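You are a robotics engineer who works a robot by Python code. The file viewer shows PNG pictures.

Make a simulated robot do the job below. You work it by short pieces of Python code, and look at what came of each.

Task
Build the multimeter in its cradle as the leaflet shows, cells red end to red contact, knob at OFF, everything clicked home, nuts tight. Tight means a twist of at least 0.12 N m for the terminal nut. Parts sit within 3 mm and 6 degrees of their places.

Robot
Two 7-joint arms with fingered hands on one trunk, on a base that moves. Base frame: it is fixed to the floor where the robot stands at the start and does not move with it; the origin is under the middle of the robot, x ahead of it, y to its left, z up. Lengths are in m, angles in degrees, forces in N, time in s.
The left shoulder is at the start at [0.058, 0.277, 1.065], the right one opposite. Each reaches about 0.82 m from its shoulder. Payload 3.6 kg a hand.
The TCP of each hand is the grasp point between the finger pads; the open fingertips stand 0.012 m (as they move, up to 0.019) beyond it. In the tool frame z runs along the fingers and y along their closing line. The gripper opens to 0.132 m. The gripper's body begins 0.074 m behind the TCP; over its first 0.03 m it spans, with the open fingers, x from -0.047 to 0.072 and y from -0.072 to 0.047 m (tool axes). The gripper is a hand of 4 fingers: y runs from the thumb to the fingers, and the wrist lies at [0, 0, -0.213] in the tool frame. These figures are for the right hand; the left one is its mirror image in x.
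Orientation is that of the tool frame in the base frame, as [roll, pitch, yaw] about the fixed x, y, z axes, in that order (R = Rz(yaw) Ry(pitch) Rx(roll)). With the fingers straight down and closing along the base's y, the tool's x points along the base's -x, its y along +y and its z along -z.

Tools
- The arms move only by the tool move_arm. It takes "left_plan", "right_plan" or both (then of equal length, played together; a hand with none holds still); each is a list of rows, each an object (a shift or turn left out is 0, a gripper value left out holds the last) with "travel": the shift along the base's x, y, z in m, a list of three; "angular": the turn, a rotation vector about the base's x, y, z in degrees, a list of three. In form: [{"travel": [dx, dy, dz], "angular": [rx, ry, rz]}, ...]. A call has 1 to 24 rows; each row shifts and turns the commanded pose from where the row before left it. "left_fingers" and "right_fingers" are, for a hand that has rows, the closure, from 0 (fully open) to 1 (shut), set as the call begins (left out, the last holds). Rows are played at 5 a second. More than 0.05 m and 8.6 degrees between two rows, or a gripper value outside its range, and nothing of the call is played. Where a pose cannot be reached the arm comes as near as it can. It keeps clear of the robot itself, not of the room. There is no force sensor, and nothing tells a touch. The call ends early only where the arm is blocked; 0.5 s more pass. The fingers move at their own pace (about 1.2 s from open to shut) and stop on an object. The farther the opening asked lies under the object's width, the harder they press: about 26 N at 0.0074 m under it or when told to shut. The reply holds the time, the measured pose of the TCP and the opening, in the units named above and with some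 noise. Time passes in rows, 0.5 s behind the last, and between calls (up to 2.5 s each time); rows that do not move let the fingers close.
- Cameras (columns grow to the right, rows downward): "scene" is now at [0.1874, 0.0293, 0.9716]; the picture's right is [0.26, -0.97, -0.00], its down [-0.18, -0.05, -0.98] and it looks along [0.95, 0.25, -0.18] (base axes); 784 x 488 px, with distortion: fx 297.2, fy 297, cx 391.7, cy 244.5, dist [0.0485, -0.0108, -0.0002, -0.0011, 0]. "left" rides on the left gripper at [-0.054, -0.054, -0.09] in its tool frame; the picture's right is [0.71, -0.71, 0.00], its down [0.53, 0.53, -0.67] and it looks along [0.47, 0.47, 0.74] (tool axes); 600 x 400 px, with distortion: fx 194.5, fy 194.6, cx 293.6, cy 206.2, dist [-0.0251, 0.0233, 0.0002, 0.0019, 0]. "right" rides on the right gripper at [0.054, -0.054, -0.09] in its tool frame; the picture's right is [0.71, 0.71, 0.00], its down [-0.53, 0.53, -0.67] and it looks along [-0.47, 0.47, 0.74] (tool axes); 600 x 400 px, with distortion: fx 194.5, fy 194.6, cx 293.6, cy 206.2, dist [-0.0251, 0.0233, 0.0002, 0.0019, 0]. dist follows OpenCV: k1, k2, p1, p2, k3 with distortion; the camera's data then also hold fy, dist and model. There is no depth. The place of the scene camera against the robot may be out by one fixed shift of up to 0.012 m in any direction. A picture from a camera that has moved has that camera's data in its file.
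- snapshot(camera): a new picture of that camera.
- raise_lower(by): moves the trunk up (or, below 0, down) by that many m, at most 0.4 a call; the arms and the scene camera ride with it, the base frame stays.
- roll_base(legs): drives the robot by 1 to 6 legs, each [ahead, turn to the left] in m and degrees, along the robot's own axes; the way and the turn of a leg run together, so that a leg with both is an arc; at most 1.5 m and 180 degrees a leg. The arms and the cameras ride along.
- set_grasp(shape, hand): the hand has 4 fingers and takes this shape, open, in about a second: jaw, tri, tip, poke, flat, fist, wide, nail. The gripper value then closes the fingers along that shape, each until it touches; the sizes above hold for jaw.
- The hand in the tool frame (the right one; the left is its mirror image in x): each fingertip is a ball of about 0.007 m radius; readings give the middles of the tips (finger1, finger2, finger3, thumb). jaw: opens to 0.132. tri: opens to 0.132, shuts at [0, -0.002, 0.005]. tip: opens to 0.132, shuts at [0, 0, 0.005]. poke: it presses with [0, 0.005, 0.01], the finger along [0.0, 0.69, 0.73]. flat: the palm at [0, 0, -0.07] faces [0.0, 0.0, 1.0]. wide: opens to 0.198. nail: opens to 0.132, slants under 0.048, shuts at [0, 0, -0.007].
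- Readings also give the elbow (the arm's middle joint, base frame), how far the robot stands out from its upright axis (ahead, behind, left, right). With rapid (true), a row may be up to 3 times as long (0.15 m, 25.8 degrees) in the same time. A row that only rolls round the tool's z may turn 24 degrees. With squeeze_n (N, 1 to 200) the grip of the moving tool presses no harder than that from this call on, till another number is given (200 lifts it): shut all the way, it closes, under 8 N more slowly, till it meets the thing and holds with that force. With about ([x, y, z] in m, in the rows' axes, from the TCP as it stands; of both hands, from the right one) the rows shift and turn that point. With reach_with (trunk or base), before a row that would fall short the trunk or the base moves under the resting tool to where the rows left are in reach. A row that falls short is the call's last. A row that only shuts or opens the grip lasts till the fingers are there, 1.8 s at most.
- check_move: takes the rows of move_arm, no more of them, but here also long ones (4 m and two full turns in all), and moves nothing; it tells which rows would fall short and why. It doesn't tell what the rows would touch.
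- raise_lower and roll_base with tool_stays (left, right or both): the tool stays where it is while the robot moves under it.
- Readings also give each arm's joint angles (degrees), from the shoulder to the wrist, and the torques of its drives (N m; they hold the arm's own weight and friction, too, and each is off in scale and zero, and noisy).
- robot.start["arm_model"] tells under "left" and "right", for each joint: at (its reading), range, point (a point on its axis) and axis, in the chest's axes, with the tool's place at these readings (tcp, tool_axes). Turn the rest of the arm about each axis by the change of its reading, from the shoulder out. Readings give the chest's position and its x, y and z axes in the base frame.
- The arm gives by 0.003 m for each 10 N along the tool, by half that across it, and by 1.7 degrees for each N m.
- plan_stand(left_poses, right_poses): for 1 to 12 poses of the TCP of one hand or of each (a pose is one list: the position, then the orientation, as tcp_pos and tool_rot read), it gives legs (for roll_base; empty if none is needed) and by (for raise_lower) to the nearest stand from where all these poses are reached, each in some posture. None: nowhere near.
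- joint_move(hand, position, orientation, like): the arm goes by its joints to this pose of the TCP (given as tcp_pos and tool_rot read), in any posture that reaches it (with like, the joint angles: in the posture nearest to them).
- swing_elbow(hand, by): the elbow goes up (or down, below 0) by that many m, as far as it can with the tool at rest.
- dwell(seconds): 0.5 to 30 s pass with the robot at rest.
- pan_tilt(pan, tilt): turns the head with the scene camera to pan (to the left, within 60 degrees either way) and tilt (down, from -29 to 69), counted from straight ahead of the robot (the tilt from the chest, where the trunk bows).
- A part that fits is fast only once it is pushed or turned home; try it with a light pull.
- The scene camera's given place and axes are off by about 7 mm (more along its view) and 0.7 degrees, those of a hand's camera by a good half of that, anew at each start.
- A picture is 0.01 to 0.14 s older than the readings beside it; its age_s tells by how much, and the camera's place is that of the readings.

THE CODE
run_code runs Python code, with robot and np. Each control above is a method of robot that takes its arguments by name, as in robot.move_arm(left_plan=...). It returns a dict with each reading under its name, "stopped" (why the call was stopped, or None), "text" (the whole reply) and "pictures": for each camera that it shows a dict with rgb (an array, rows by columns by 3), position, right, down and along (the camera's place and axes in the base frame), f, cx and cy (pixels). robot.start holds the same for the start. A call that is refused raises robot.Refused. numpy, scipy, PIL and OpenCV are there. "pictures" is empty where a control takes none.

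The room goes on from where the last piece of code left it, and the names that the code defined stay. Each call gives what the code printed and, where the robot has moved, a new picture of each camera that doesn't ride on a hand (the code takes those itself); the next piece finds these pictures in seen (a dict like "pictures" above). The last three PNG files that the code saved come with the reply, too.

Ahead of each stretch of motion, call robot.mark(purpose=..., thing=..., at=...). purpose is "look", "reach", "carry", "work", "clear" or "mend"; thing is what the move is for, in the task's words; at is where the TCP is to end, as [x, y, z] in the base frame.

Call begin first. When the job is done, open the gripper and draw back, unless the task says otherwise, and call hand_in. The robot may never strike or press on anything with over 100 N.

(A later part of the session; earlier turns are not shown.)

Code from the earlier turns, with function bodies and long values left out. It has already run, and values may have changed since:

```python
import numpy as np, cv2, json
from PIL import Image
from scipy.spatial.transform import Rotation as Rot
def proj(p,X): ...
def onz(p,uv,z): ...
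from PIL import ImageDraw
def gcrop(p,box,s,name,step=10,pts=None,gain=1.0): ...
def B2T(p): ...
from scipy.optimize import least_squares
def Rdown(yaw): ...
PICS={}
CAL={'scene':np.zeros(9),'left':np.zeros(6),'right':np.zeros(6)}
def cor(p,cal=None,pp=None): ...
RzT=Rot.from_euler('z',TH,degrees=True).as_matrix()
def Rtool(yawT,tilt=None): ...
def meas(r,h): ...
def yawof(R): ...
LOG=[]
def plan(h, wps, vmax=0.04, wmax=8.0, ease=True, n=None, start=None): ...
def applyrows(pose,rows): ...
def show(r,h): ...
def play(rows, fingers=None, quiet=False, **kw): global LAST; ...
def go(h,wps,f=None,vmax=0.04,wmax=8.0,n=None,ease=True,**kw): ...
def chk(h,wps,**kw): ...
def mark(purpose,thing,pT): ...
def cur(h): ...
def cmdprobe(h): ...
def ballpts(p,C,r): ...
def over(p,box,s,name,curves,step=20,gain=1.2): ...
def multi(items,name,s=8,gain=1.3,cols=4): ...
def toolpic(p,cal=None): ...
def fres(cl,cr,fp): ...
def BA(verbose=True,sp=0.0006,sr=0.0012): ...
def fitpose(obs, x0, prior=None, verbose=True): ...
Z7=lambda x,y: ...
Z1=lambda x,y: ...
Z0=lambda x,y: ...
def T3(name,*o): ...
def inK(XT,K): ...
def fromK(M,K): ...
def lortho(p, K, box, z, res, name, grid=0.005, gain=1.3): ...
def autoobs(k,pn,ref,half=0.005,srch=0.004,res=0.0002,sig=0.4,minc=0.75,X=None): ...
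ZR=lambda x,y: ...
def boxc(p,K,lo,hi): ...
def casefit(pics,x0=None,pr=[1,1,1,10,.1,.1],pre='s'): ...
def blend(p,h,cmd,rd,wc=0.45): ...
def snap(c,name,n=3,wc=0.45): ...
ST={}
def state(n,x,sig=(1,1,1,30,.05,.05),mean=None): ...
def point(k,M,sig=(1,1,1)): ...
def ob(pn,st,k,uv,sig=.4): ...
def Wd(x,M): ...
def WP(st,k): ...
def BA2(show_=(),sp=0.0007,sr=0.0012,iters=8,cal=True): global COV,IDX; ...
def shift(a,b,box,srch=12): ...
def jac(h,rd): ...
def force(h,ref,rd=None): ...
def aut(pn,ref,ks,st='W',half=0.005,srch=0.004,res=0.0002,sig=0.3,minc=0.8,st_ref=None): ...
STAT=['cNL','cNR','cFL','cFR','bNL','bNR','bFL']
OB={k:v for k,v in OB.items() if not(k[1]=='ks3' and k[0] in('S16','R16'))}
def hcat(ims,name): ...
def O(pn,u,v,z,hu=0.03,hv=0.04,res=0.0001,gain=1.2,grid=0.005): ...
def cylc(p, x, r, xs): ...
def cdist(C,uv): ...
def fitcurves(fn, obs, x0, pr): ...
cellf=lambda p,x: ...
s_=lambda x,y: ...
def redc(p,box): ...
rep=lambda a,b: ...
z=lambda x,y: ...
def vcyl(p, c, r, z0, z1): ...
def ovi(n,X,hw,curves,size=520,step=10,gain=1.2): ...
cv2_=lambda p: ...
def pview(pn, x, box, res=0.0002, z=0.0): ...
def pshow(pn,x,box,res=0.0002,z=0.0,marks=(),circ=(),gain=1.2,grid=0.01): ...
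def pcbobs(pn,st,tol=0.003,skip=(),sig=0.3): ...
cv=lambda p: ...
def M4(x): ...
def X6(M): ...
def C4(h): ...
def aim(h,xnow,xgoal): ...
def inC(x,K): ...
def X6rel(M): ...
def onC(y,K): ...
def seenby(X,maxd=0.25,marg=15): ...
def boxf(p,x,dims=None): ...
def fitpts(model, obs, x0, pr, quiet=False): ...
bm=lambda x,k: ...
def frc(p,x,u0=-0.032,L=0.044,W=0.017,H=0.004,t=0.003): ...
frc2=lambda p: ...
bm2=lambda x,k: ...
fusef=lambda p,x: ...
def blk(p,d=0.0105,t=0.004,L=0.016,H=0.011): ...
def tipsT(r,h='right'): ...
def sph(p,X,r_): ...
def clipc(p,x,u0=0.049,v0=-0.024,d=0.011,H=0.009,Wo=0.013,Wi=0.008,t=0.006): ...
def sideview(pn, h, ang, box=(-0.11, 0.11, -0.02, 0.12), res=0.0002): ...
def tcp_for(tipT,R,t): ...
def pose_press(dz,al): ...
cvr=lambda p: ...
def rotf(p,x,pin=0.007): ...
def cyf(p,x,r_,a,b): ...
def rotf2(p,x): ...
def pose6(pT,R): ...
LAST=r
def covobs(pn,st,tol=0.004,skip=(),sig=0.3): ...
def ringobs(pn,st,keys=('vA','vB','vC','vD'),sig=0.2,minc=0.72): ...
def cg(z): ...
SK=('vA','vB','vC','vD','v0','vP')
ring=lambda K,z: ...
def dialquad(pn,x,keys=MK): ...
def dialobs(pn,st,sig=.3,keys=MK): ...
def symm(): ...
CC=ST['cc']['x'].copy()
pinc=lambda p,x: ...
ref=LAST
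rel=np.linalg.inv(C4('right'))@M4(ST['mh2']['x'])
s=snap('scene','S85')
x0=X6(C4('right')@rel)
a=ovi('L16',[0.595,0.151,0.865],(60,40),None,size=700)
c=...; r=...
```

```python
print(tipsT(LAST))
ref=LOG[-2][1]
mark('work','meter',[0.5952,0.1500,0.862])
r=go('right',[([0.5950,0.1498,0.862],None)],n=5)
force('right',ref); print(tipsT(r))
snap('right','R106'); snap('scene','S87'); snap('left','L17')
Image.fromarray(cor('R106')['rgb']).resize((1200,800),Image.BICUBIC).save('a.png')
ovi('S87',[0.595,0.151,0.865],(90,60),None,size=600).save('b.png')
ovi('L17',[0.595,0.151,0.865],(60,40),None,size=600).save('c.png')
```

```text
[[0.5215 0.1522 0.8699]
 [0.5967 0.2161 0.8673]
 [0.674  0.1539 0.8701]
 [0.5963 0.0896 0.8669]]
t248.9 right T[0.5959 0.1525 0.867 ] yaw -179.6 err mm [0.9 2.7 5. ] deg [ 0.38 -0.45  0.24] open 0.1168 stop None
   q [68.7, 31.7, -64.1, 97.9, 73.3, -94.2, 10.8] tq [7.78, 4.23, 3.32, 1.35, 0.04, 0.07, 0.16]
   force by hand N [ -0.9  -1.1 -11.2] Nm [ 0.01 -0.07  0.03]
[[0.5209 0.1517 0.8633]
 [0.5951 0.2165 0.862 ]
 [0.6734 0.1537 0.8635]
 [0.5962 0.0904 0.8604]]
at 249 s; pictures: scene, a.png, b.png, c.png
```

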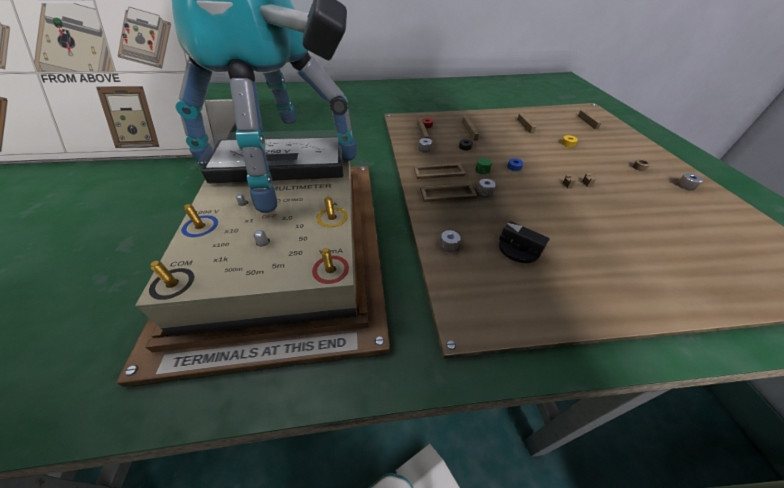

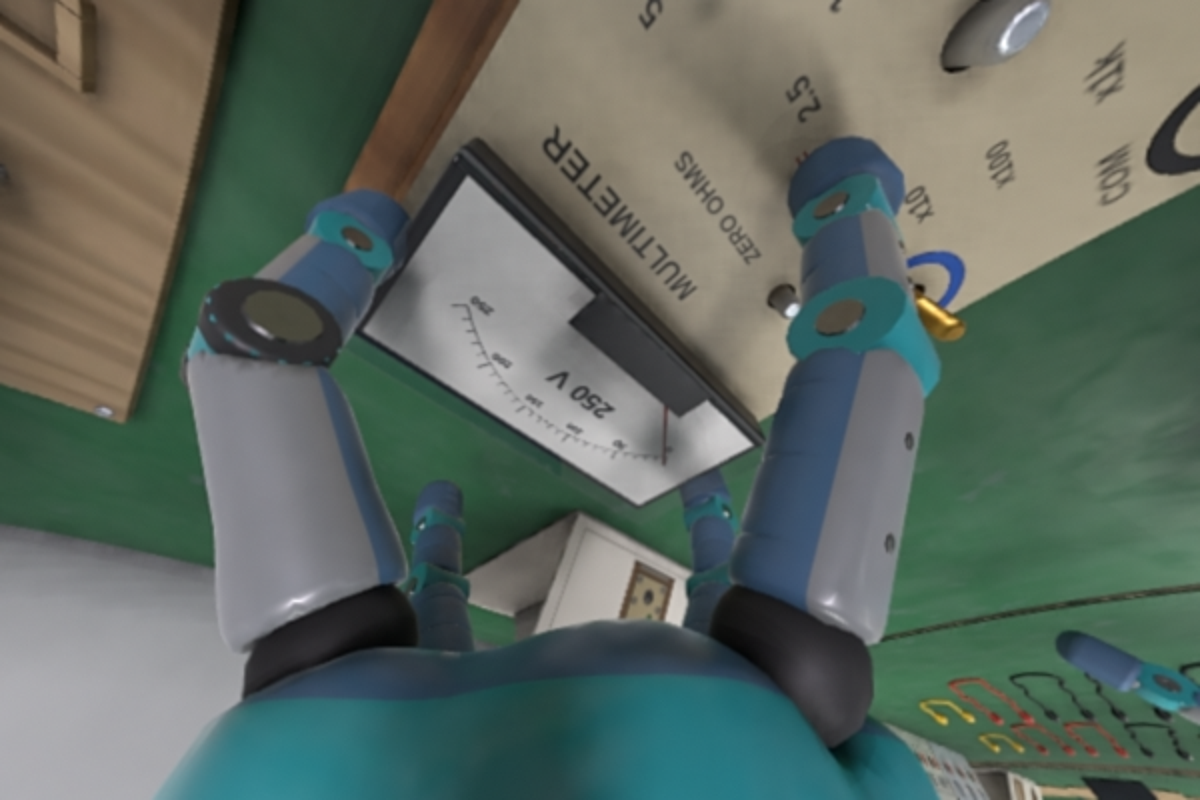

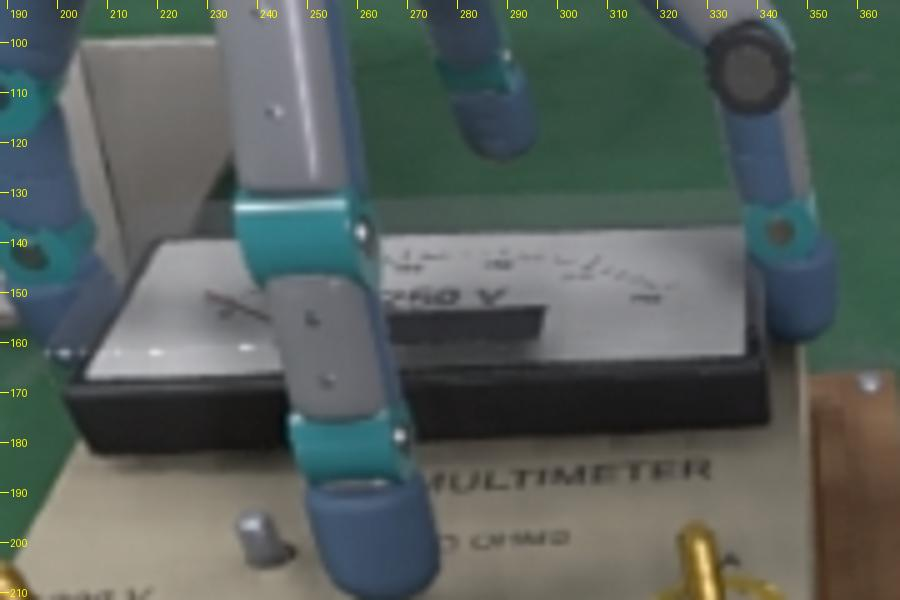

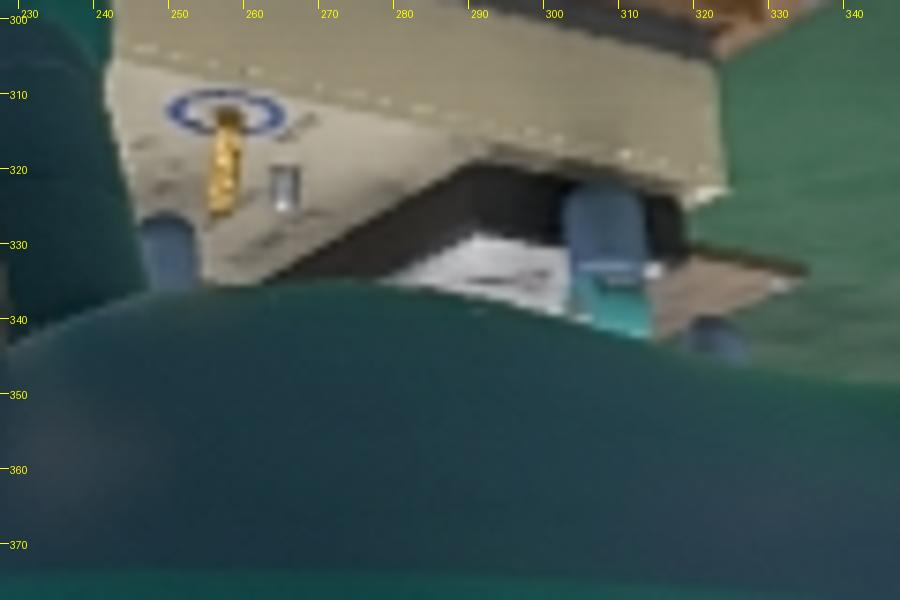

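```python
x=ST['mh3']['x'].copy(); x[2]-=0.0066; x[0]-=0.0005
state('mh4',x,(.005,.005,.005,3,4,4)); state('cc2',ST['cc']['x'],(.003,.003,.001,1,.2,.2))
print([ (k,sorted({(s) for (n,s,_) in OB if n==k})) for k in ['R104','S85','L15']])
print(aut('S87','S74',STAT)); print(aut('R106','R45',STAT,minc=.7))
print(ringobs('S87','cc2',minc=.6)); print(ringobs('R106','cc2',minc=.6))
try: print(covobs('R106','cc2',skip=SK))
except Exception as e: print(e)
for pn in ['R106','S87']:
    try: print(pn,dialobs(pn,'mh4',.4))
    except Exception as e: print(pn,e)
BA2(['mh4','cc2','R106','S87'])
print(inC(ST['mh4']['x'],ST['cc2']['x']))
```

```text
[('R104', ['mh3']), ('S85', ['W', 'cc']), ('L15', [])]
{'cNL': [-0.1, -0.0], 'cNR': [-0.2, 0.0], 'cFR': [-0.9, -0.2], 'bNL': [-0.1, 0.1], 'bFL': [-0.8, -0.0]}
{}
{'vA': [-0.3, -0.3, 0.83], 'vC': [-0.5, -0.4, 0.88], 'vD': [-0.6, -0.3, 0.86]}
{}
{}
R106 {'mFL': [-0.1, -1.1], 'mFR': [-0.5, -0.5], 'mNL': [0.4, -0.0], 'mNR': [0.2, -0.5]}
S87 {'mFL': [5.3, 1.4], 'mFR': [4.3, -0.3]}
state mh4 [0.5949 0.1525 0.8659] [0.59 0.37 0.38] +- [0.5 0.3 0.5] [0.18 0.26 0.46]
state cc2 [0.5376 0.1515 0.8517] [ 0.74  0.04 -0.09] +- [0.4 0.3 0.5] [0.15 0.16 0.16]
R106 mh4 {'mFL': [0.1, 0.4], 'mFR': [-0.3, 0.3], 'mNL': [0.0, 0.1], 'mNR': [0.1, -0.1]}
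   pp [ 0.04 -0.05 -0.01] [0.6 0.1 1.5]
S87 W rms 0.20
S87 cc2 {'vA': [0.0, 0.0], 'vC': [0.0, 0.0], 'vD': [-0.0, -0.0]}
S87 mh4 {'mFL': [0.1, 0.5], 'mFR': [-0.0, 0.4]}
   pp [-0.02 -0.01  0.01] [ 0.1  0.  -0. ]
[ 0.0573  0.0002  0.0141 -0.1545  0.3322  0.4698]
at 249 s; pictures: none, as the robot has not moved
```

```python
for k in list(OB):
    if k[0]=='S87' and k[1]=='mh4': del OB[k]
BA2(['mh4','cc2','R106'])
print(inC(ST['mh4']['x'],ST['cc2']['x']))
mark('work','meter',[0.5958,0.1530,0.8705])
r=go('right',[([0.5958,0.1530,0.8705],None)],n=3)
force('right',ref); print(tipsT(r))
snap('scene','S88'); snap('left','L18')
hcat([ovi(n,[0.57,0.151,0.85],(110,80),None,size=520) for n in ['S87','S88']],'b.png')
hcat([ovi(n,[0.595,0.151,0.865],(50,40),None,size=520) for n in ['L17','L18']],'c.png')
```

```text
state mh4 [0.5942 0.1523 0.8641] [0.64 0.37 0.8 ] +- [0.6 0.5 0.7] [0.2  0.37 0.5 ]
state cc2 [0.5376 0.1515 0.8519] [ 0.74  0.06 -0.09] +- [0.4 0.3 0.5] [0.15 0.16 0.16]
R106 mh4 {'mFL': [0.1, 0.0], 'mFR': [-0.0, -0.0], 'mNL': [-0.0, 0.0], 'mNR': [0.0, 0.0]}
   pp [ 0. -0.  0.] [-0.  0.  0.]
[ 0.0566  0.0001  0.0121 -0.0983  0.3168  0.8911]
t250.6 right T[0.5962 0.1536 0.871 ] yaw -179.5 err mm [0.4 0.6 0.5] deg [ 0.08 -0.25  0.34] open 0.1169 stop None
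   q [69.1, 31.5, -63.9, 97.5, 73.7, -94.6, 10.7] tq [13.11, 4.58, 7.51, 2.54, 0.01, 0.04, 0.25]
   force by hand N [-1.2 -1.2  2.6] Nm [-0.01 -0.11 -0.05]
[[0.5212 0.1526 0.8676]
 [0.5952 0.2175 0.8656]
 [0.6737 0.1549 0.8672]
 [0.5966 0.0914 0.8647]]
at 251 s; pictures: scene, b.png, c.png
```

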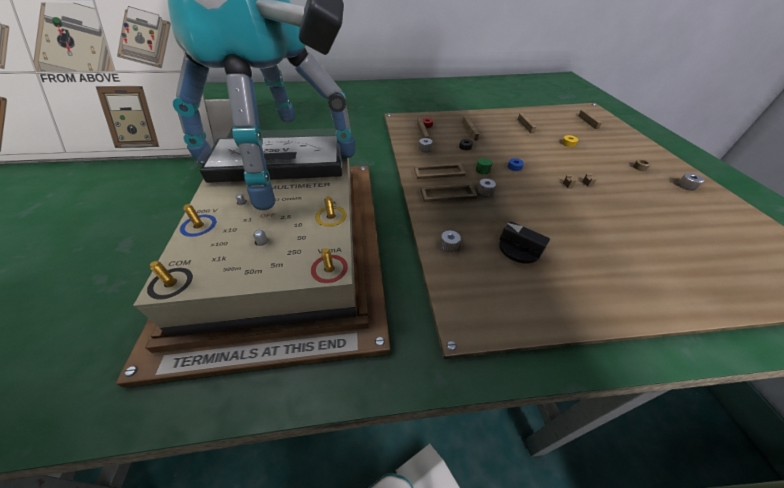

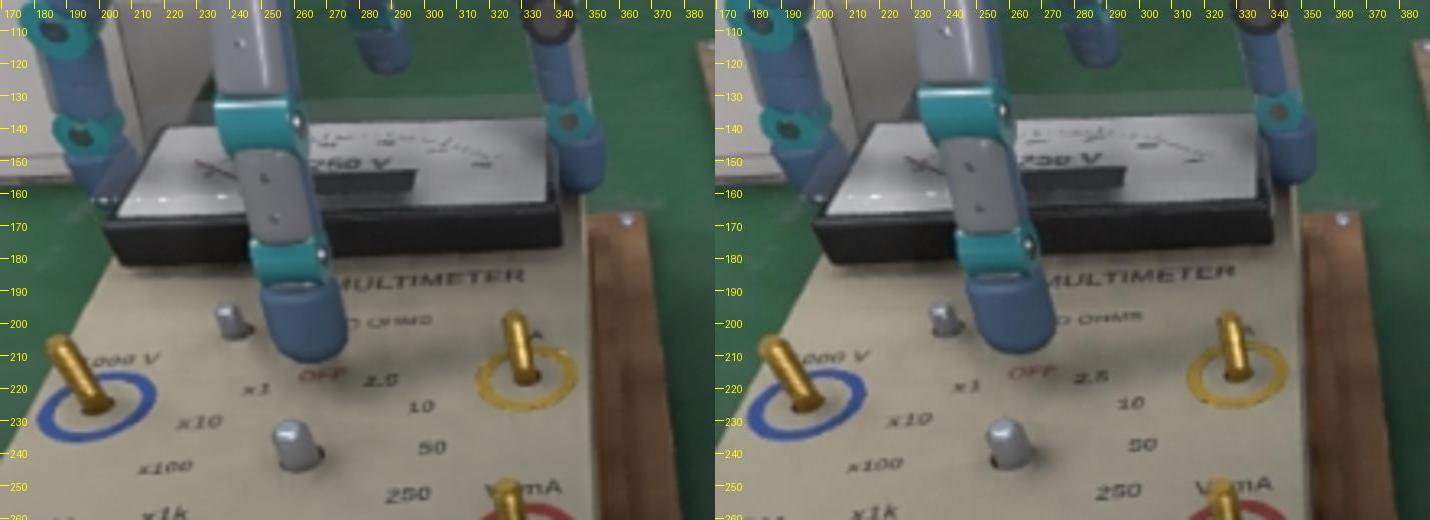

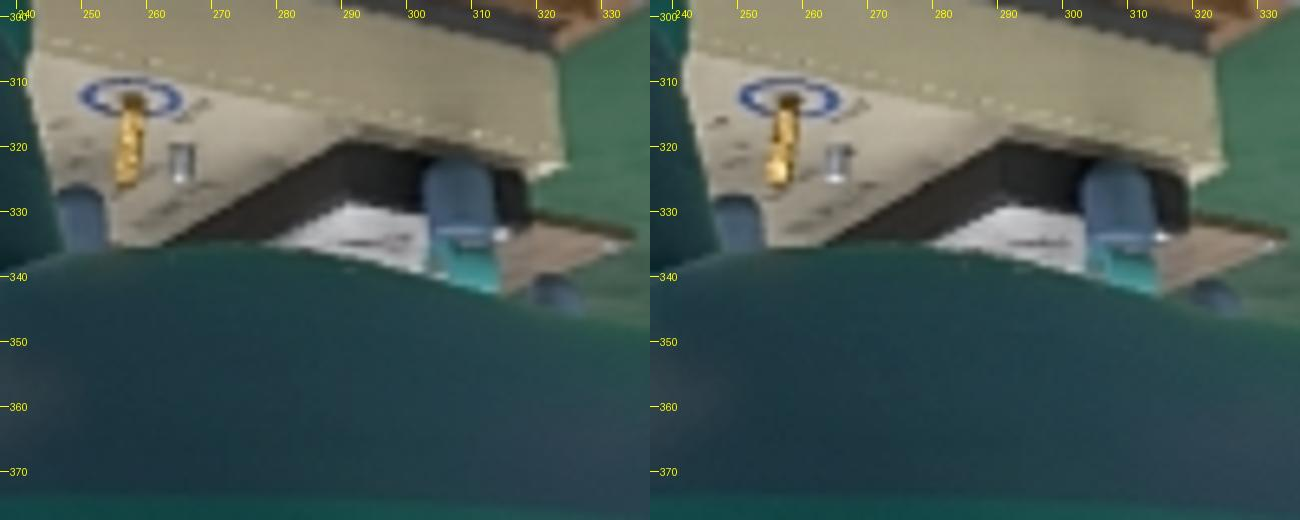

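```python
def flow(a,b,pts,h=7):
    A=cv2.cvtColor(cor(a)['rgb'],cv2.COLOR_RGB2GRAY); B=cv2.cvtColor(cor(b)['rgb'],cv2.COLOR_RGB2GRAY)
    P=np.array(list(pts.values()),np.float32).reshape(-1,1,2)
    Q,st,_=cv2.calcOpticalFlowPyrLK(A,B,P,None,winSize=(2*h+1,2*h+1),maxLevel=1)
    return {k:(q-p).ravel().round(2).tolist() for k,p,q in zip(pts,P,Q)}
pts=dict(meterNL=(205,175),meterNR=(338,172),text=(310,187),txt50=(301,238),x1k=(214,258),ringA=(345,268),ringC=(152,290),coverNL=(137,304),coverNR=(354,285),caseNL=(162,332),caseNR=(353,312),screw=(379,341),postAtip=(326,251),postCtip=(156,265),rotor=(259,234))
print(flow('S87','S88',pts)); print(flow('S86','S87',pts))
hcat([ovi(n,[0.45,0.151,0.83],(130,70),None,size=400) for n in ['S87','S88']],'b.png')
```

```text
{'meterNL': [-1.649999976158142, -0.6299999952316284], 'meterNR': [-1.4199999570846558, -1.0299999713897705], 'text': [-1.3600000143051147, -1.090000033378601], 'txt50': [-1.440000057220459, -0.8899999856948853], 'x1k': [-1.6399999856948853, -0.6000000238418579], 'ringA': [-1.350000023841858, -0.8700000047683716], 'ringC': [-1.7799999713897705, -0.36000001430511475], 'coverNL': [-1.9800000190734863, -0.05000000074505806], 'coverNR': [-1.5099999904632568, -0.9100000262260437], 'caseNL': [-0.46000000834465027, 0.4699999988079071], 'caseNR': [-0.3400000035762787, -0.8999999761581421], 'screw': [0.2800000011920929, 0.5099999904632568], 'postAtip': [-0.28999999165534973, -0.30000001192092896], 'postCtip': [-0.9700000286102295, -0.029999999329447746], 'rotor': [-0.3400000035762787, -0.38999998569488525]}
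{'meterNL': [-0.47999998927116394, 2.4000000953674316], 'meterNR': [1.590000033378601, 0.7699999809265137], 'text': [0.07999999821186066, 0.05000000074505806], 'txt50': [0.14000000059604645, -0.14000000059604645], 'x1k': [0.25999999046325684, -0.1599999964237213], 'ringA': [0.07999999821186066, -0.23999999463558197], 'ringC': [0.30000001192092896, -0.25999999046325684], 'coverNL': [0.3700000047683716, -0.3199999928474426], 'coverNR': [0.05000000074505806, -0.28999999165534973], 'caseNL': [0.07999999821186066, -0.3400000035762787], 'caseNR': [0.07999999821186066, -0.20000000298023224], 'screw': [-0.07000000029802322, -0.3100000023841858], 'postAtip': [0.05999999865889549, -0.1899999976158142], 'postCtip': [0.36000001430511475, -0.1899999976158142], 'rotor': [0.1599999964237213, -0.27000001072883606]}
at 251 s; pictures: b.png
```

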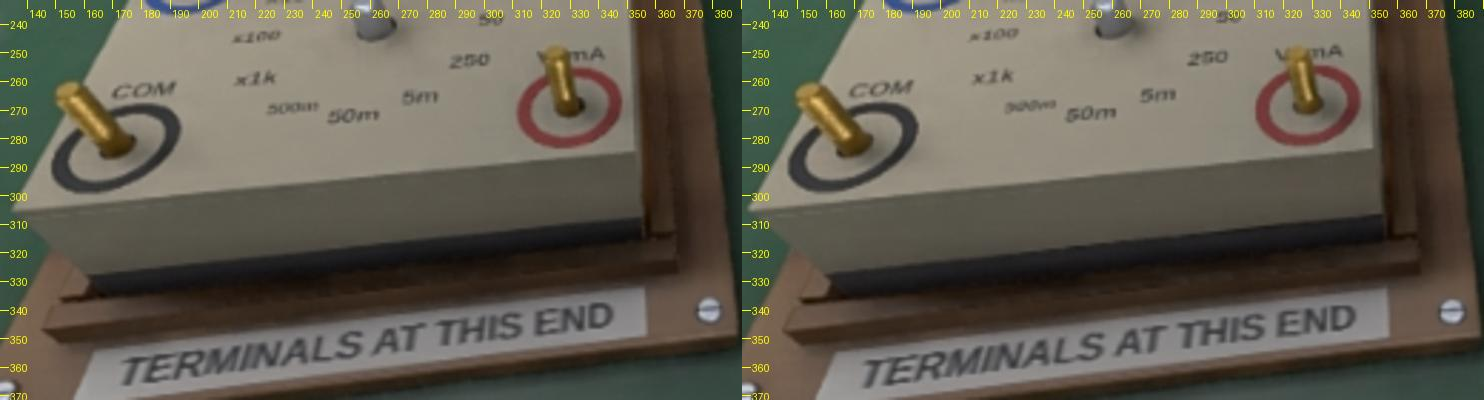

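```python
snap('scene','S89',n=8)
print(aut('S89','S74',STAT)); BA2(['S89'])
p=cor('S89')
gcrop(p,(405,110,545,210),9,'a.png',gain=1.3)
gcrop(p,(425,205,565,275),9,'b.png',gain=1.6)
gcrop(p,(40,0,200,165),6,'c.png',gain=1.2)
```

```text
{'cNL': [-0.1, 0.0], 'cNR': [-0.1, 0.0], 'cFR': [-0.7, -0.1], 'bNL': [-0.1, 0.2], 'bFL': [-1.4, -0.1]}
S89 W rms 0.12
   pp [-0.01 -0.04  0.01] [-0.1 -0.1  0.1]
at 251 s; pictures: a.png, b.png, c.png
```

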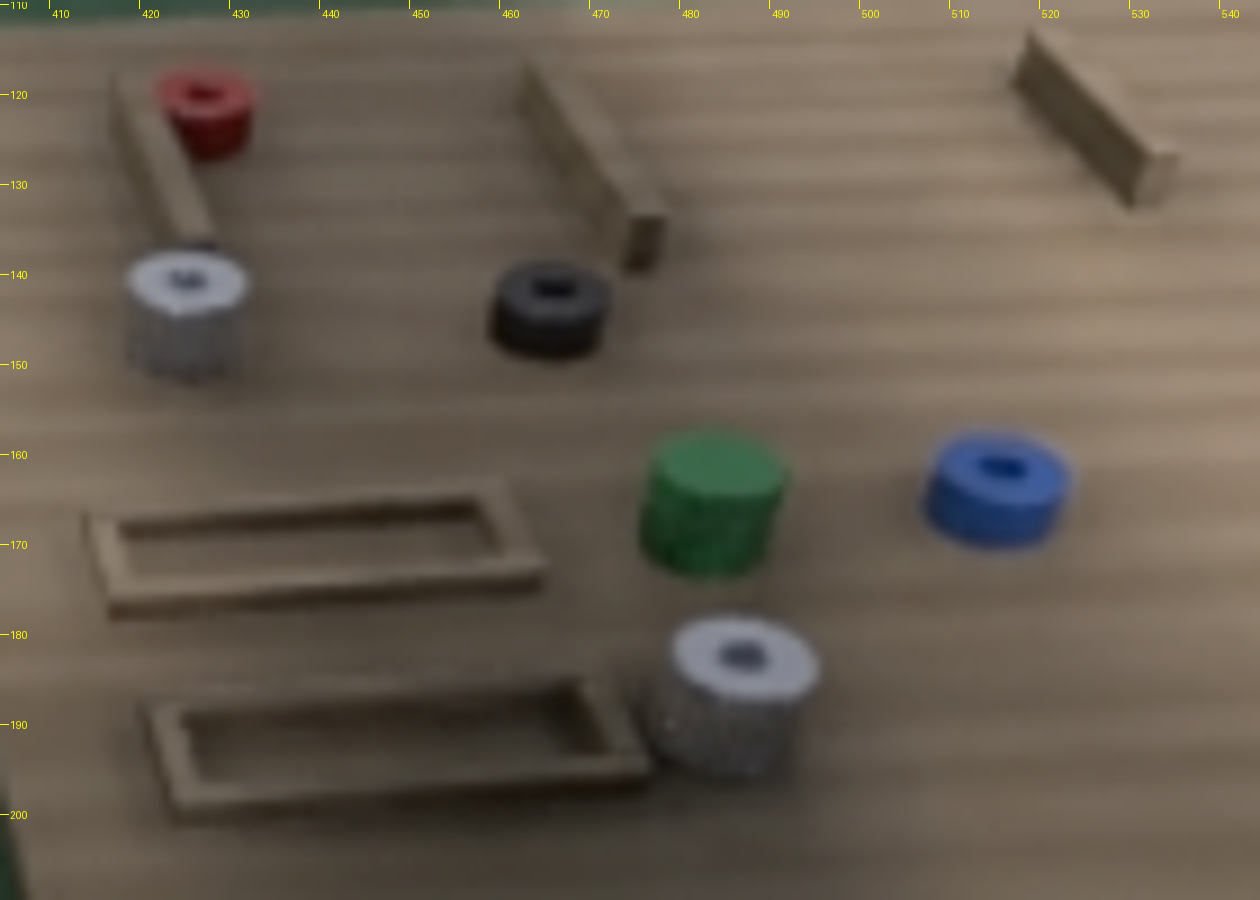

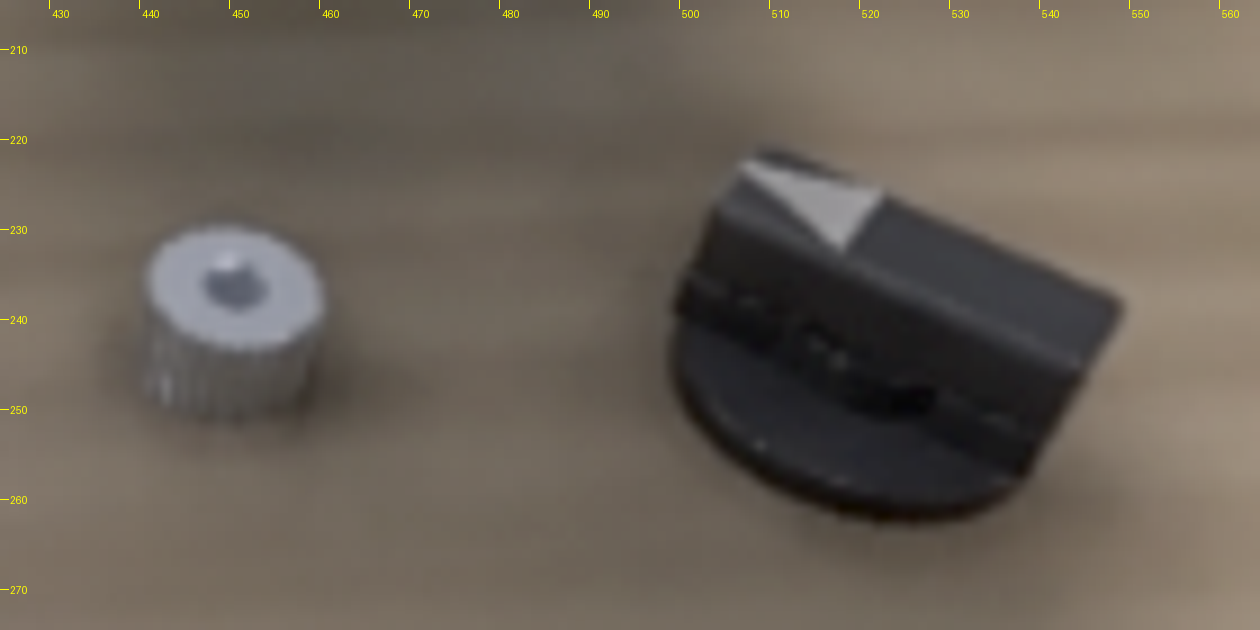

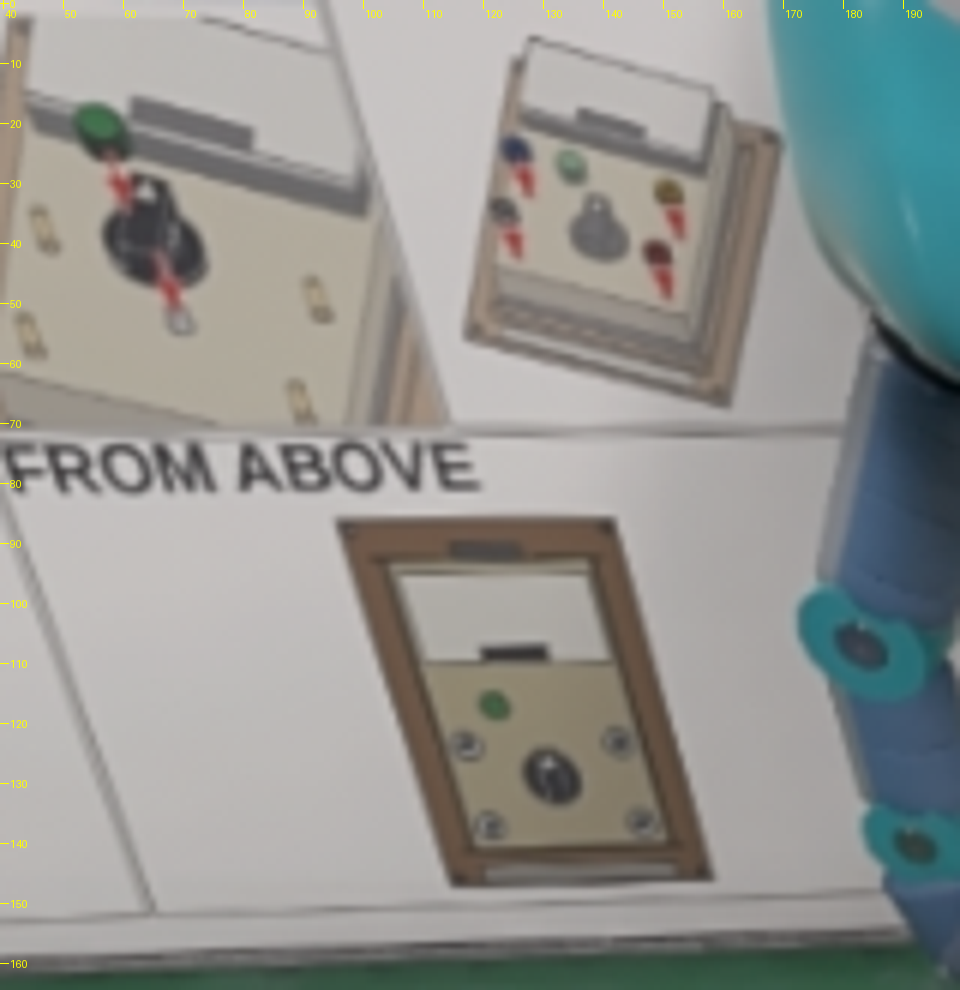

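```python
print(seenby([0.635,-0.075,0.815]))
```

```text
[('R35', np.float64(0.225)), ('R36', np.float64(0.204)), ('R37', np.float64(0.234)), ('R46', np.float64(0.226)), ('R47', np.float64(0.23)), ('R48', np.float64(0.223)), ('R49', np.float64(0.247)), ('R63', np.float64(0.214)), ('R64', np.float64(0.184)), ('R65', np.float64(0.184)), ('R66', np.float64(0.185)), ('R67', np.float64(0.184)), ('R68', np.float64(0.201))]
at 251 s; pictures: none, as the robot has not moved
```

```python
from scipy.ndimage import map_coordinates, gaussian_filter
def cylpts(p,x,which='tbs',ph=None,nt=28):
    # x=(u,v,z0,z1,r[,tu,tv]) in T ; returns 3D samples (base) and neighbour samples for tangent
    u,v,z0,z1,r_=x[:5]; cam=B2T(p['position']); a0=np.arctan2(cam[1]-v,cam[0]-u); da=np.arccos(min(.999,r_/np.hypot(cam[0]-u,cam[1]-v)))
    P=[];Q=[];K=[]
    f=lambda a,z:[u+r_*np.cos(a),v+r_*np.sin(a),z]
    if 't' in which:
        for a in a0+np.linspace(0,2*np.pi,nt,endpoint=False): P.append(f(a,z1));Q.append(f(a+.02,z1));K.append('t')
    if 'b' in which:
        for a in a0+np.linspace(-da,da,12)*.85: P.append(f(a,z0));Q.append(f(a+.02,z0));K.append('b')
    if 's' in which:
        for a in(a0+da,a0-da):
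            for z in z0+(z1-z0)*np.array([.25,.5,.75]): P.append(f(a,z));Q.append(f(a,z+1e-4));K.append('s')
    return np.array(P)@RzT.T,np.array(Q)@RzT.T,K
GI={}
def gimg(n):
    if n not in GI: GI[n]=gaussian_filter(np.sqrt(PICS[n]['rgb'].astype(np.float32)+4)*16,(.4,.4,0))
    return GI[n]
def edgesnap(n,uv,nrm,w):
    I=gimg(n); s=np.arange(-w-.5,w+.501,.125); X=uv[:,None,:]+nrm[:,None,:]*s[None,:,None]
    V=np.stack([map_coordinates(I[...,c],[X[...,1],X[...,0]],order=3,mode='nearest',prefilter=False) for c in range(3)],-1)
    G=np.linalg.norm(V[:,8:]-V[:,:-8],axis=2); s=s[4:-4]; Gw=G*np.exp(-.5*(s/(1.5*w))**2); i=Gw.argmax(1); g=G[np.arange(len(i)),i]
    ok=(i>0)&(i<len(s)-1); return s[i],g*ok
def cylfit(names,x0,pr,which='tbs',w=(2.5,1.5,1.0),quiet=False,off=0.0005,mask=None):
    x=np.array(x0,float); x0=x.copy(); pr=np.array(pr,float); P={n:cor(n) for n in names}; y=np.r_[x,np.zeros(2*len(names))]; wh=which if isinstance(which,dict) else {n:which for n in names}
    def xs(y,i): z=y[:5].copy(); z[:2]+=y[5+2*i:7+2*i]; return z
    for ww in w:
        D=[]
        for i,n in enumerate(names):
            A,B,K=cylpts(P[n],xs(y,i),wh[n]); a=proj(P[n],A); t=proj(P[n],B)-a; t/=np.linalg.norm(t,axis=1)[:,None]; nr=np.c_[-t[:,1],t[:,0]]
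            s,g=edgesnap(n,a,nr,ww); wt=np.clip(g/15,0,1)
            if mask and n in mask: wt=wt*mask[n](a)
            D.append((a+nr*s[:,None],nr,wt))
        def f(y): return np.r_[np.concatenate([((proj(P[n],cylpts(P[n],xs(y,i),wh[n])[0])-D[i][0])*D[i][1]).sum(1)*D[i][2]/.4 for i,n in enumerate(names)]),(y[:5]-x0)/pr,y[5:]/off]
        s=least_squares(f,y,x_scale=.001,loss='soft_l1'); y=s.x
    sd=np.sqrt(np.diag(np.linalg.inv(s.jac.T@s.jac)))
    if not quiet: print('cyl',y[:5].round(4),'+-',(sd[:5]*1000).round(1),'off',(y[5:]*1000).round(1),'rms %.2f'%(np.sqrt(np.mean(s.fun**2))*.4))
    return y[:5]
cylov=lambda x:(lambda p:vcyl(p,x[:2],x[4],x[2],x[3]))
p=cor('S89'); PARTS={}
for k,uv,z in [('green',(484,161),.8195),('blue',(515.7,161.7),.8135),('blackc',(466,141.6),.8135),('red',(427.3,120),.8135),('n1',(450.5,236.5),.8185),('n2',(487,182.5),.8185),('n3',(425.3,140.6),.8185),('yellow',(570,138),.8135),('n4',(691,178),.8185)]:
    X=B2T(onz(p,np.array(uv,float),z)); print(k,X.round(4)); PARTS[k]=cylfit(['S89'],[X[0],X[1],.8063,z,.009],[.01,.01,.0001,.003,.002],w=(1.5,1.2,1))
hcat([ovi('S89',PARTS[k][[0,1,3]],18,cylov(PARTS[k]),size=300,gain=1.3) for k in list(PARTS)[:5]],'a.png')
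hcat([ovi('S89',PARTS[k][[0,1,3]],18,cylov(PARTS[k]),size=300,gain=1.3) for k in list(PARTS)[5:]],'b.png')
hcat([ovi(n,PARTS['green'][[0,1,3]],30,cylov(PARTS['green']),size=300,gain=1.3) for n in ['R45','R63','R64','R36','S74']],'c.png')
```

```text
green [ 0.6375 -0.0753  0.8195]
cyl [ 0.6384 -0.0765  0.8063  0.8187  0.0086] +- [0.6 0.5 0.1 0.3 0.1] off [ 0. -0.] rms 0.18
blue [ 0.6415 -0.1188  0.8135]
cyl [ 0.6415 -0.1192  0.8063  0.8134  0.0087] +- [0.6 0.6 0.1 0.3 0.1] off [ 0. -0.] rms 0.10
blackc [ 0.6991 -0.0714  0.8135]
cyl [ 0.6991 -0.0715  0.8063  0.8129  0.0088] +- [0.7 0.5 0.1 0.3 0.1] off [ 0. -0.] rms 0.21
red [ 0.7717 -0.0312  0.8135]
cyl [ 0.7706 -0.0307  0.8063  0.8134  0.0081] +- [0.9 0.6 0.1 0.4 0.2] off [-0.  0.] rms 0.33
n1 [ 0.5132 -0.0029  0.8185]
cyl [ 0.5135 -0.0032  0.8063  0.8182  0.0087] +- [0.6 0.5 0.1 0.3 0.1] off [ 0. -0.] rms 0.14
n2 [ 0.5942 -0.0648  0.8185]
cyl [ 0.5911 -0.0636  0.8063  0.8205  0.0087] +- [0.6 0.5 0.1 0.3 0.1] off [-0.  0.] rms 0.20
n3 [ 0.6978 -0.0138  0.8185]
cyl [ 0.6977 -0.014   0.8063  0.8182  0.0088] +- [0.7 0.5 0.1 0.3 0.2] off [-0. -0.] rms 0.23
yellow [ 0.6931 -0.2169  0.8135]
cyl [ 0.6926 -0.2172  0.8063  0.8136  0.009 ] +- [0.7 0.6 0.1 0.3 0.1] off [-0. -0.] rms 0.22
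n4 [ 0.578  -0.2917  0.8185]
cyl [ 0.5803 -0.2964  0.8063  0.8166  0.0086] +- [0.6 0.7 0.1 0.3 0.2] off [ 0. -0.] rms 0.37
at 251 s; pictures: a.png, b.png, c.png
```

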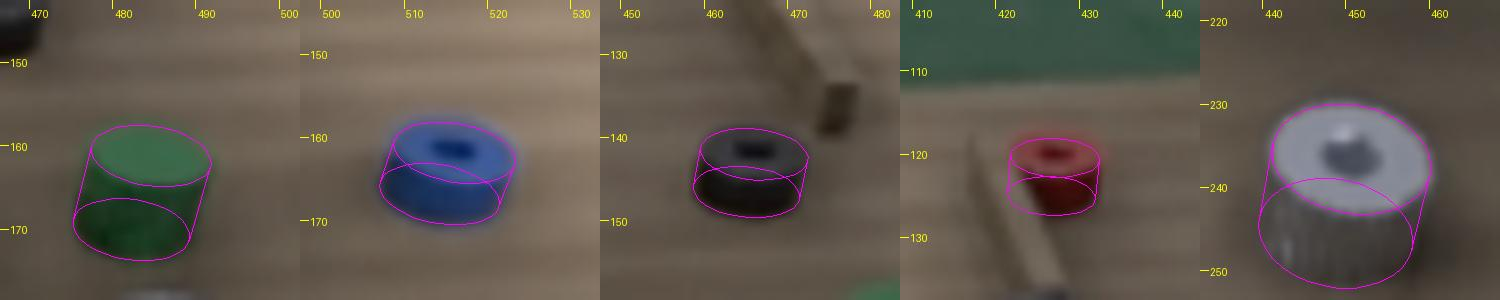

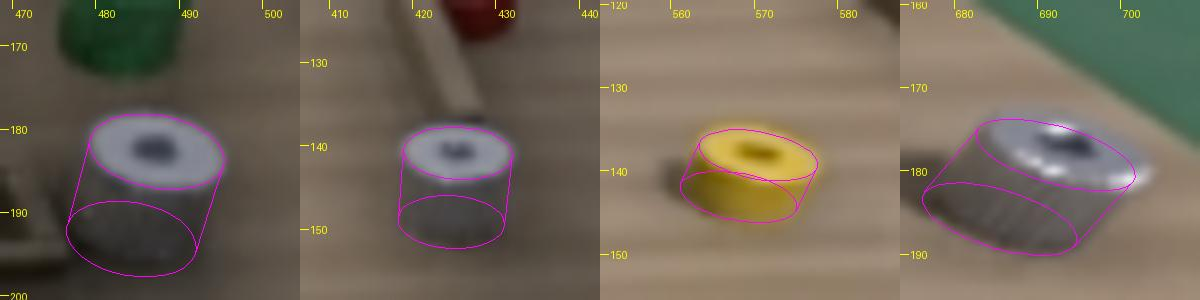

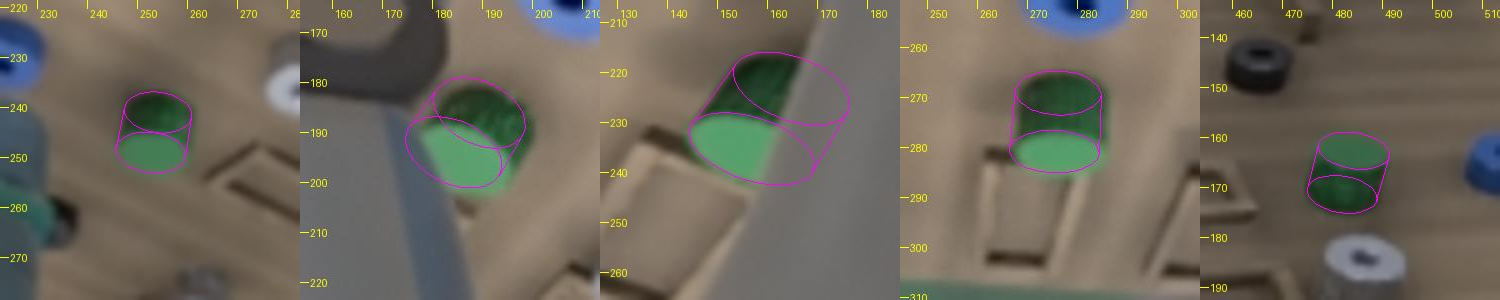

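```python
print([k for k in PICS['S89'] if k!='rgb'])
seen_=set()
for c,r_ in LOG:
    if 'right' in c:
        key=(r_['right_shape'],round(r_['right_opening']/0.004))
        if key in seen_: continue
        seen_.add(key); print('%.0f'%r_['t'],r_['right_shape'],r_['right_opening'],(np.array(r_['right_fingertips'])*1000).round(0).astype(int).tolist(), B2T(r_['right_tcp_pos']).round(3))
```

```text
['position', 'right', 'down', 'along', 'f', 'cx', 'cy', 'fy', 'dist', 'model', 'age_s', 'cam', 'name', 'hd']
35 tip 0.0458 [[93, 0, -8], [0, 29, 5], [-92, 1, -5], [0, -30, 4]] [ 0.469 -0.291  0.873]
37 tip 0.0392 [[95, 1, -9], [0, 25, 5], [-96, 0, -9], [0, -26, 5]] [ 0.469 -0.293  0.824]
38 tip 0.029 [[88, 0, -3], [0, 16, 3], [-87, 0, -2], [0, -17, 3]] [ 0.468 -0.293  0.824]
49 tip 0.03 [[84, 0, 0], [0, 17, 2], [-77, 0, 4], [0, -19, 4]] [0.591 0.12  0.83 ]
59 tip 0.0375 [[88, 0, -3], [0, 24, 6], [-92, 0, -6], [0, -22, 4]] [0.592 0.121 0.829]
62 tip 0.0001 [[91, 1, -7], [0, 5, 5], [-91, 0, -5], [0, -3, 5]] [0.593 0.121 0.852]
71 tip 0.0095 [[94, 0, -8], [0, 9, 5], [-90, 0, -4], [0, -10, 4]] [ 0.681 -0.292  0.821]
73 tip 0.0234 [[96, 0, -9], [0, 18, 4], [-93, 1, -7], [1, -18, 5]] [ 0.692 -0.298  0.845]
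77 tip 0.0115 [[79, 0, 2], [0, 11, 5], [-82, 0, 1], [0, -11, 5]] [ 0.691 -0.297  0.851]
85 tip 0.0192 [[78, 0, 2], [0, 16, 5], [-79, 0, 4], [-1, -11, 3]] [0.609 0.177 0.825]
113 tip 0.0792 [[90, 0, -4], [0, 45, 5], [-90, 0, -5], [0, -46, 6]] [ 0.515 -0.132  0.872]
116 jaw 0.0339 [[12, 0, 1], [0, 17, 5], [-10, 0, 1], [-1, -25, 4]] [ 0.517 -0.133  0.826]
117 jaw 0.0415 [[28, 0, 5], [0, 28, 4], [-27, 0, 6], [0, -26, 5]] [ 0.517 -0.132  0.834]
119 jaw 0.0201 [[18, 0, 6], [0, 18, 6], [-17, 0, 6], [0, -18, 6]] [ 0.517 -0.129  0.821]
120 jaw 0.0144 [[13, 0, 5], [0, 13, 5], [-12, 0, 4], [0, -12, 4]] [ 0.517 -0.127  0.821]
136 jaw 0.0105 [[10, 0, 4], [1, 10, 4], [-10, 0, 4], [1, -10, 4]] [0.487 0.152 0.834]
139 jaw 0.0261 [[21, 0, 6], [0, 21, 6], [-22, 0, 5], [-1, -22, 6]] [ 0.527 -0.285  0.844]
150 jaw 0.0239 [[18, 0, 5], [0, 18, 5], [-18, 1, 5], [0, -18, 5]] [0.456 0.151 0.85 ]
153 jaw 0.0002 [[6, 1, 6], [0, 6, 6], [-6, 0, 5], [0, -4, 6]] [0.455 0.151 0.847]
162 tip 0.0021 [[87, 0, -2], [0, 7, 5], [-89, 0, -5], [0, -8, 5]] [ 0.596 -0.176  0.822]
186 tip 0.0177 [[95, 0, -8], [-1, 16, 5], [-94, 0, -8], [0, -15, 5]] [0.537 0.129 0.834]
217 tip 0.1308 [[96, 0, -9], [0, 73, 6], [-94, -1, -8], [0, -73, 5]] [ 0.905 -0.098  0.975]
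224 tip 0.1241 [[92, 0, -5], [0, 68, 6], [-91, 0, -4], [0, -68, 6]] [ 0.91  -0.097  0.83 ]
241 tip 0.1178 [[89, 0, -3], [0, 64, 8], [-89, 0, -3], [0, -63, 6]] [ 0.752 -0.229  0.833]
at 251 s; pictures: none, as the robot has not moved
```

```python
names=[n for n in PICS if n[0]=='S']; print(names)
sel=names[38:62]
W=Image.new('RGB',(6*261,4*163))
for i,n in enumerate(sel):
    im=Image.fromarray(PICS[n]['rgb']).resize((261,163)); ImageDraw.Draw(im).text((3,3),n,fill=(255,255,0)); W.paste(im,((i%6)*261,(i//6)*163))
W.save('a.png')
```

```text
['S0', 'S1', 'S2', 'S3', 'S4', 'S5', 'S6', 'S7', 'S8', 'S9', 'S10', 'S11', 'S12', 'S13', 'S14', 'S15', 'S16', 'S17', 'S18', 'S19', 'S20', 'S21', 'S22', 'S23', 'S24', 'S25', 'S26', 'S27', 'S28', 'S29', 'S30', 'S31', 'S32', 'S33', 'S34', 'S35', 'S36', 'S37', 'S38', 'S39', 'S40', 'S41', 'S42', 'S43', 'S44', 'S45', 'S46', 'S47', 'S48', 'S49', 'S50', 'S51', 'S52', 'S53', 'S54', 'S55', 'S56', 'S57', 'S58', 'S59', 'S60', 'S61', 'S62', 'S63', 'S64', 'S65', 'S66', 'S67', 'S68', 'S69', 'S70', 'S71', 'S72', 'S73', 'S74', 'S75', 'S76', 'S77', 'S78', 'S79', 'S80', 'S81', 'S82', 'S83', 'S84', 'S85', 'S86', 'S87', 'S88', 'S89']
at 251 s; pictures: a.png
```

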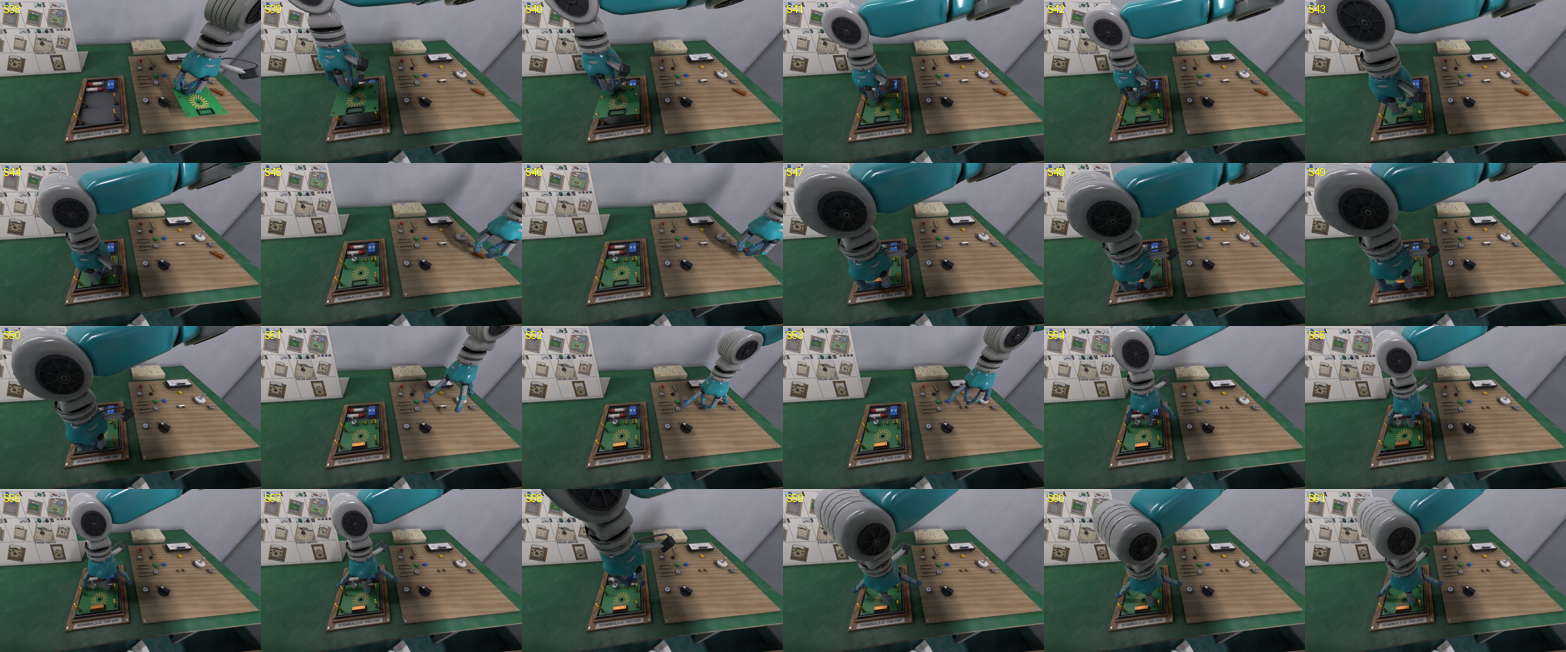

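```python
names=[n for n in PICS if n[0]=='R']
sel=names[44:80]
W=Image.new('RGB',(9*170,4*113))
for i,n in enumerate(sel):
    im=Image.fromarray(PICS[n]['rgb']).resize((170,113)); ImageDraw.Draw(im).text((3,3),n,fill=(255,255,0)); W.paste(im,((i%9)*170,(i//9)*113))
W.save('a.png')
def toolcam(n):
    p=dict(PICS[n]); a=np.array([-0.47,0.47,0.74]); a/=np.linalg.norm(a); r_=np.array([1,1,0])/2**.5; d=np.cross(a,r_)
    R=np.c_[r_,d,a]; c=CAL['right']; pos=np.array([.054,-.054,-.09])+R@c[3:6]; R=R@Rot.from_rotvec(c[:3]).as_matrix()
    p['position']=pos; p['right'],p['down'],p['along']=R.T; return p
def thumbview(n,x=0.006,res=0.0002):
    p=toolcam(n); yy,zz=np.meshgrid(np.arange(-.07,.02,res),np.arange(-.06,.025,res)); X=np.stack([0*yy+x,yy,zz],-1); uv=proj(p,X.reshape(-1,3)).reshape(*yy.shape,2).astype(np.float32)
    im=Image.fromarray(cv2.remap(p['rgb'],uv[...,0],uv[...,1],cv2.INTER_CUBIC)); d=ImageDraw.Draw(im)
    for y in np.arange(-.07,.02,.01):
        d.text(((y+.07)/res,0),'%.0f'%(y*1000),fill=(255,255,0))
        for z in np.arange(-.06,.025,.01):
            a,b=(y+.07)/res,(z+.06)/res; d.line([a-3,b,a+3,b],fill=(255,0,255)); d.line([a,b-3,a,b+3],fill=(255,0,255))
    for z in np.arange(-.06,.025,.01): d.text((0,(z+.06)/res),'%.0f'%(z*1000),fill=(255,255,0))
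    d.text((300,20),n,fill=(255,0,0)); return im
hcat([thumbview(n) for n in ['R50','R53','R58']],'b.png')
```

```text
at 251 s; pictures: a.png, b.png
```

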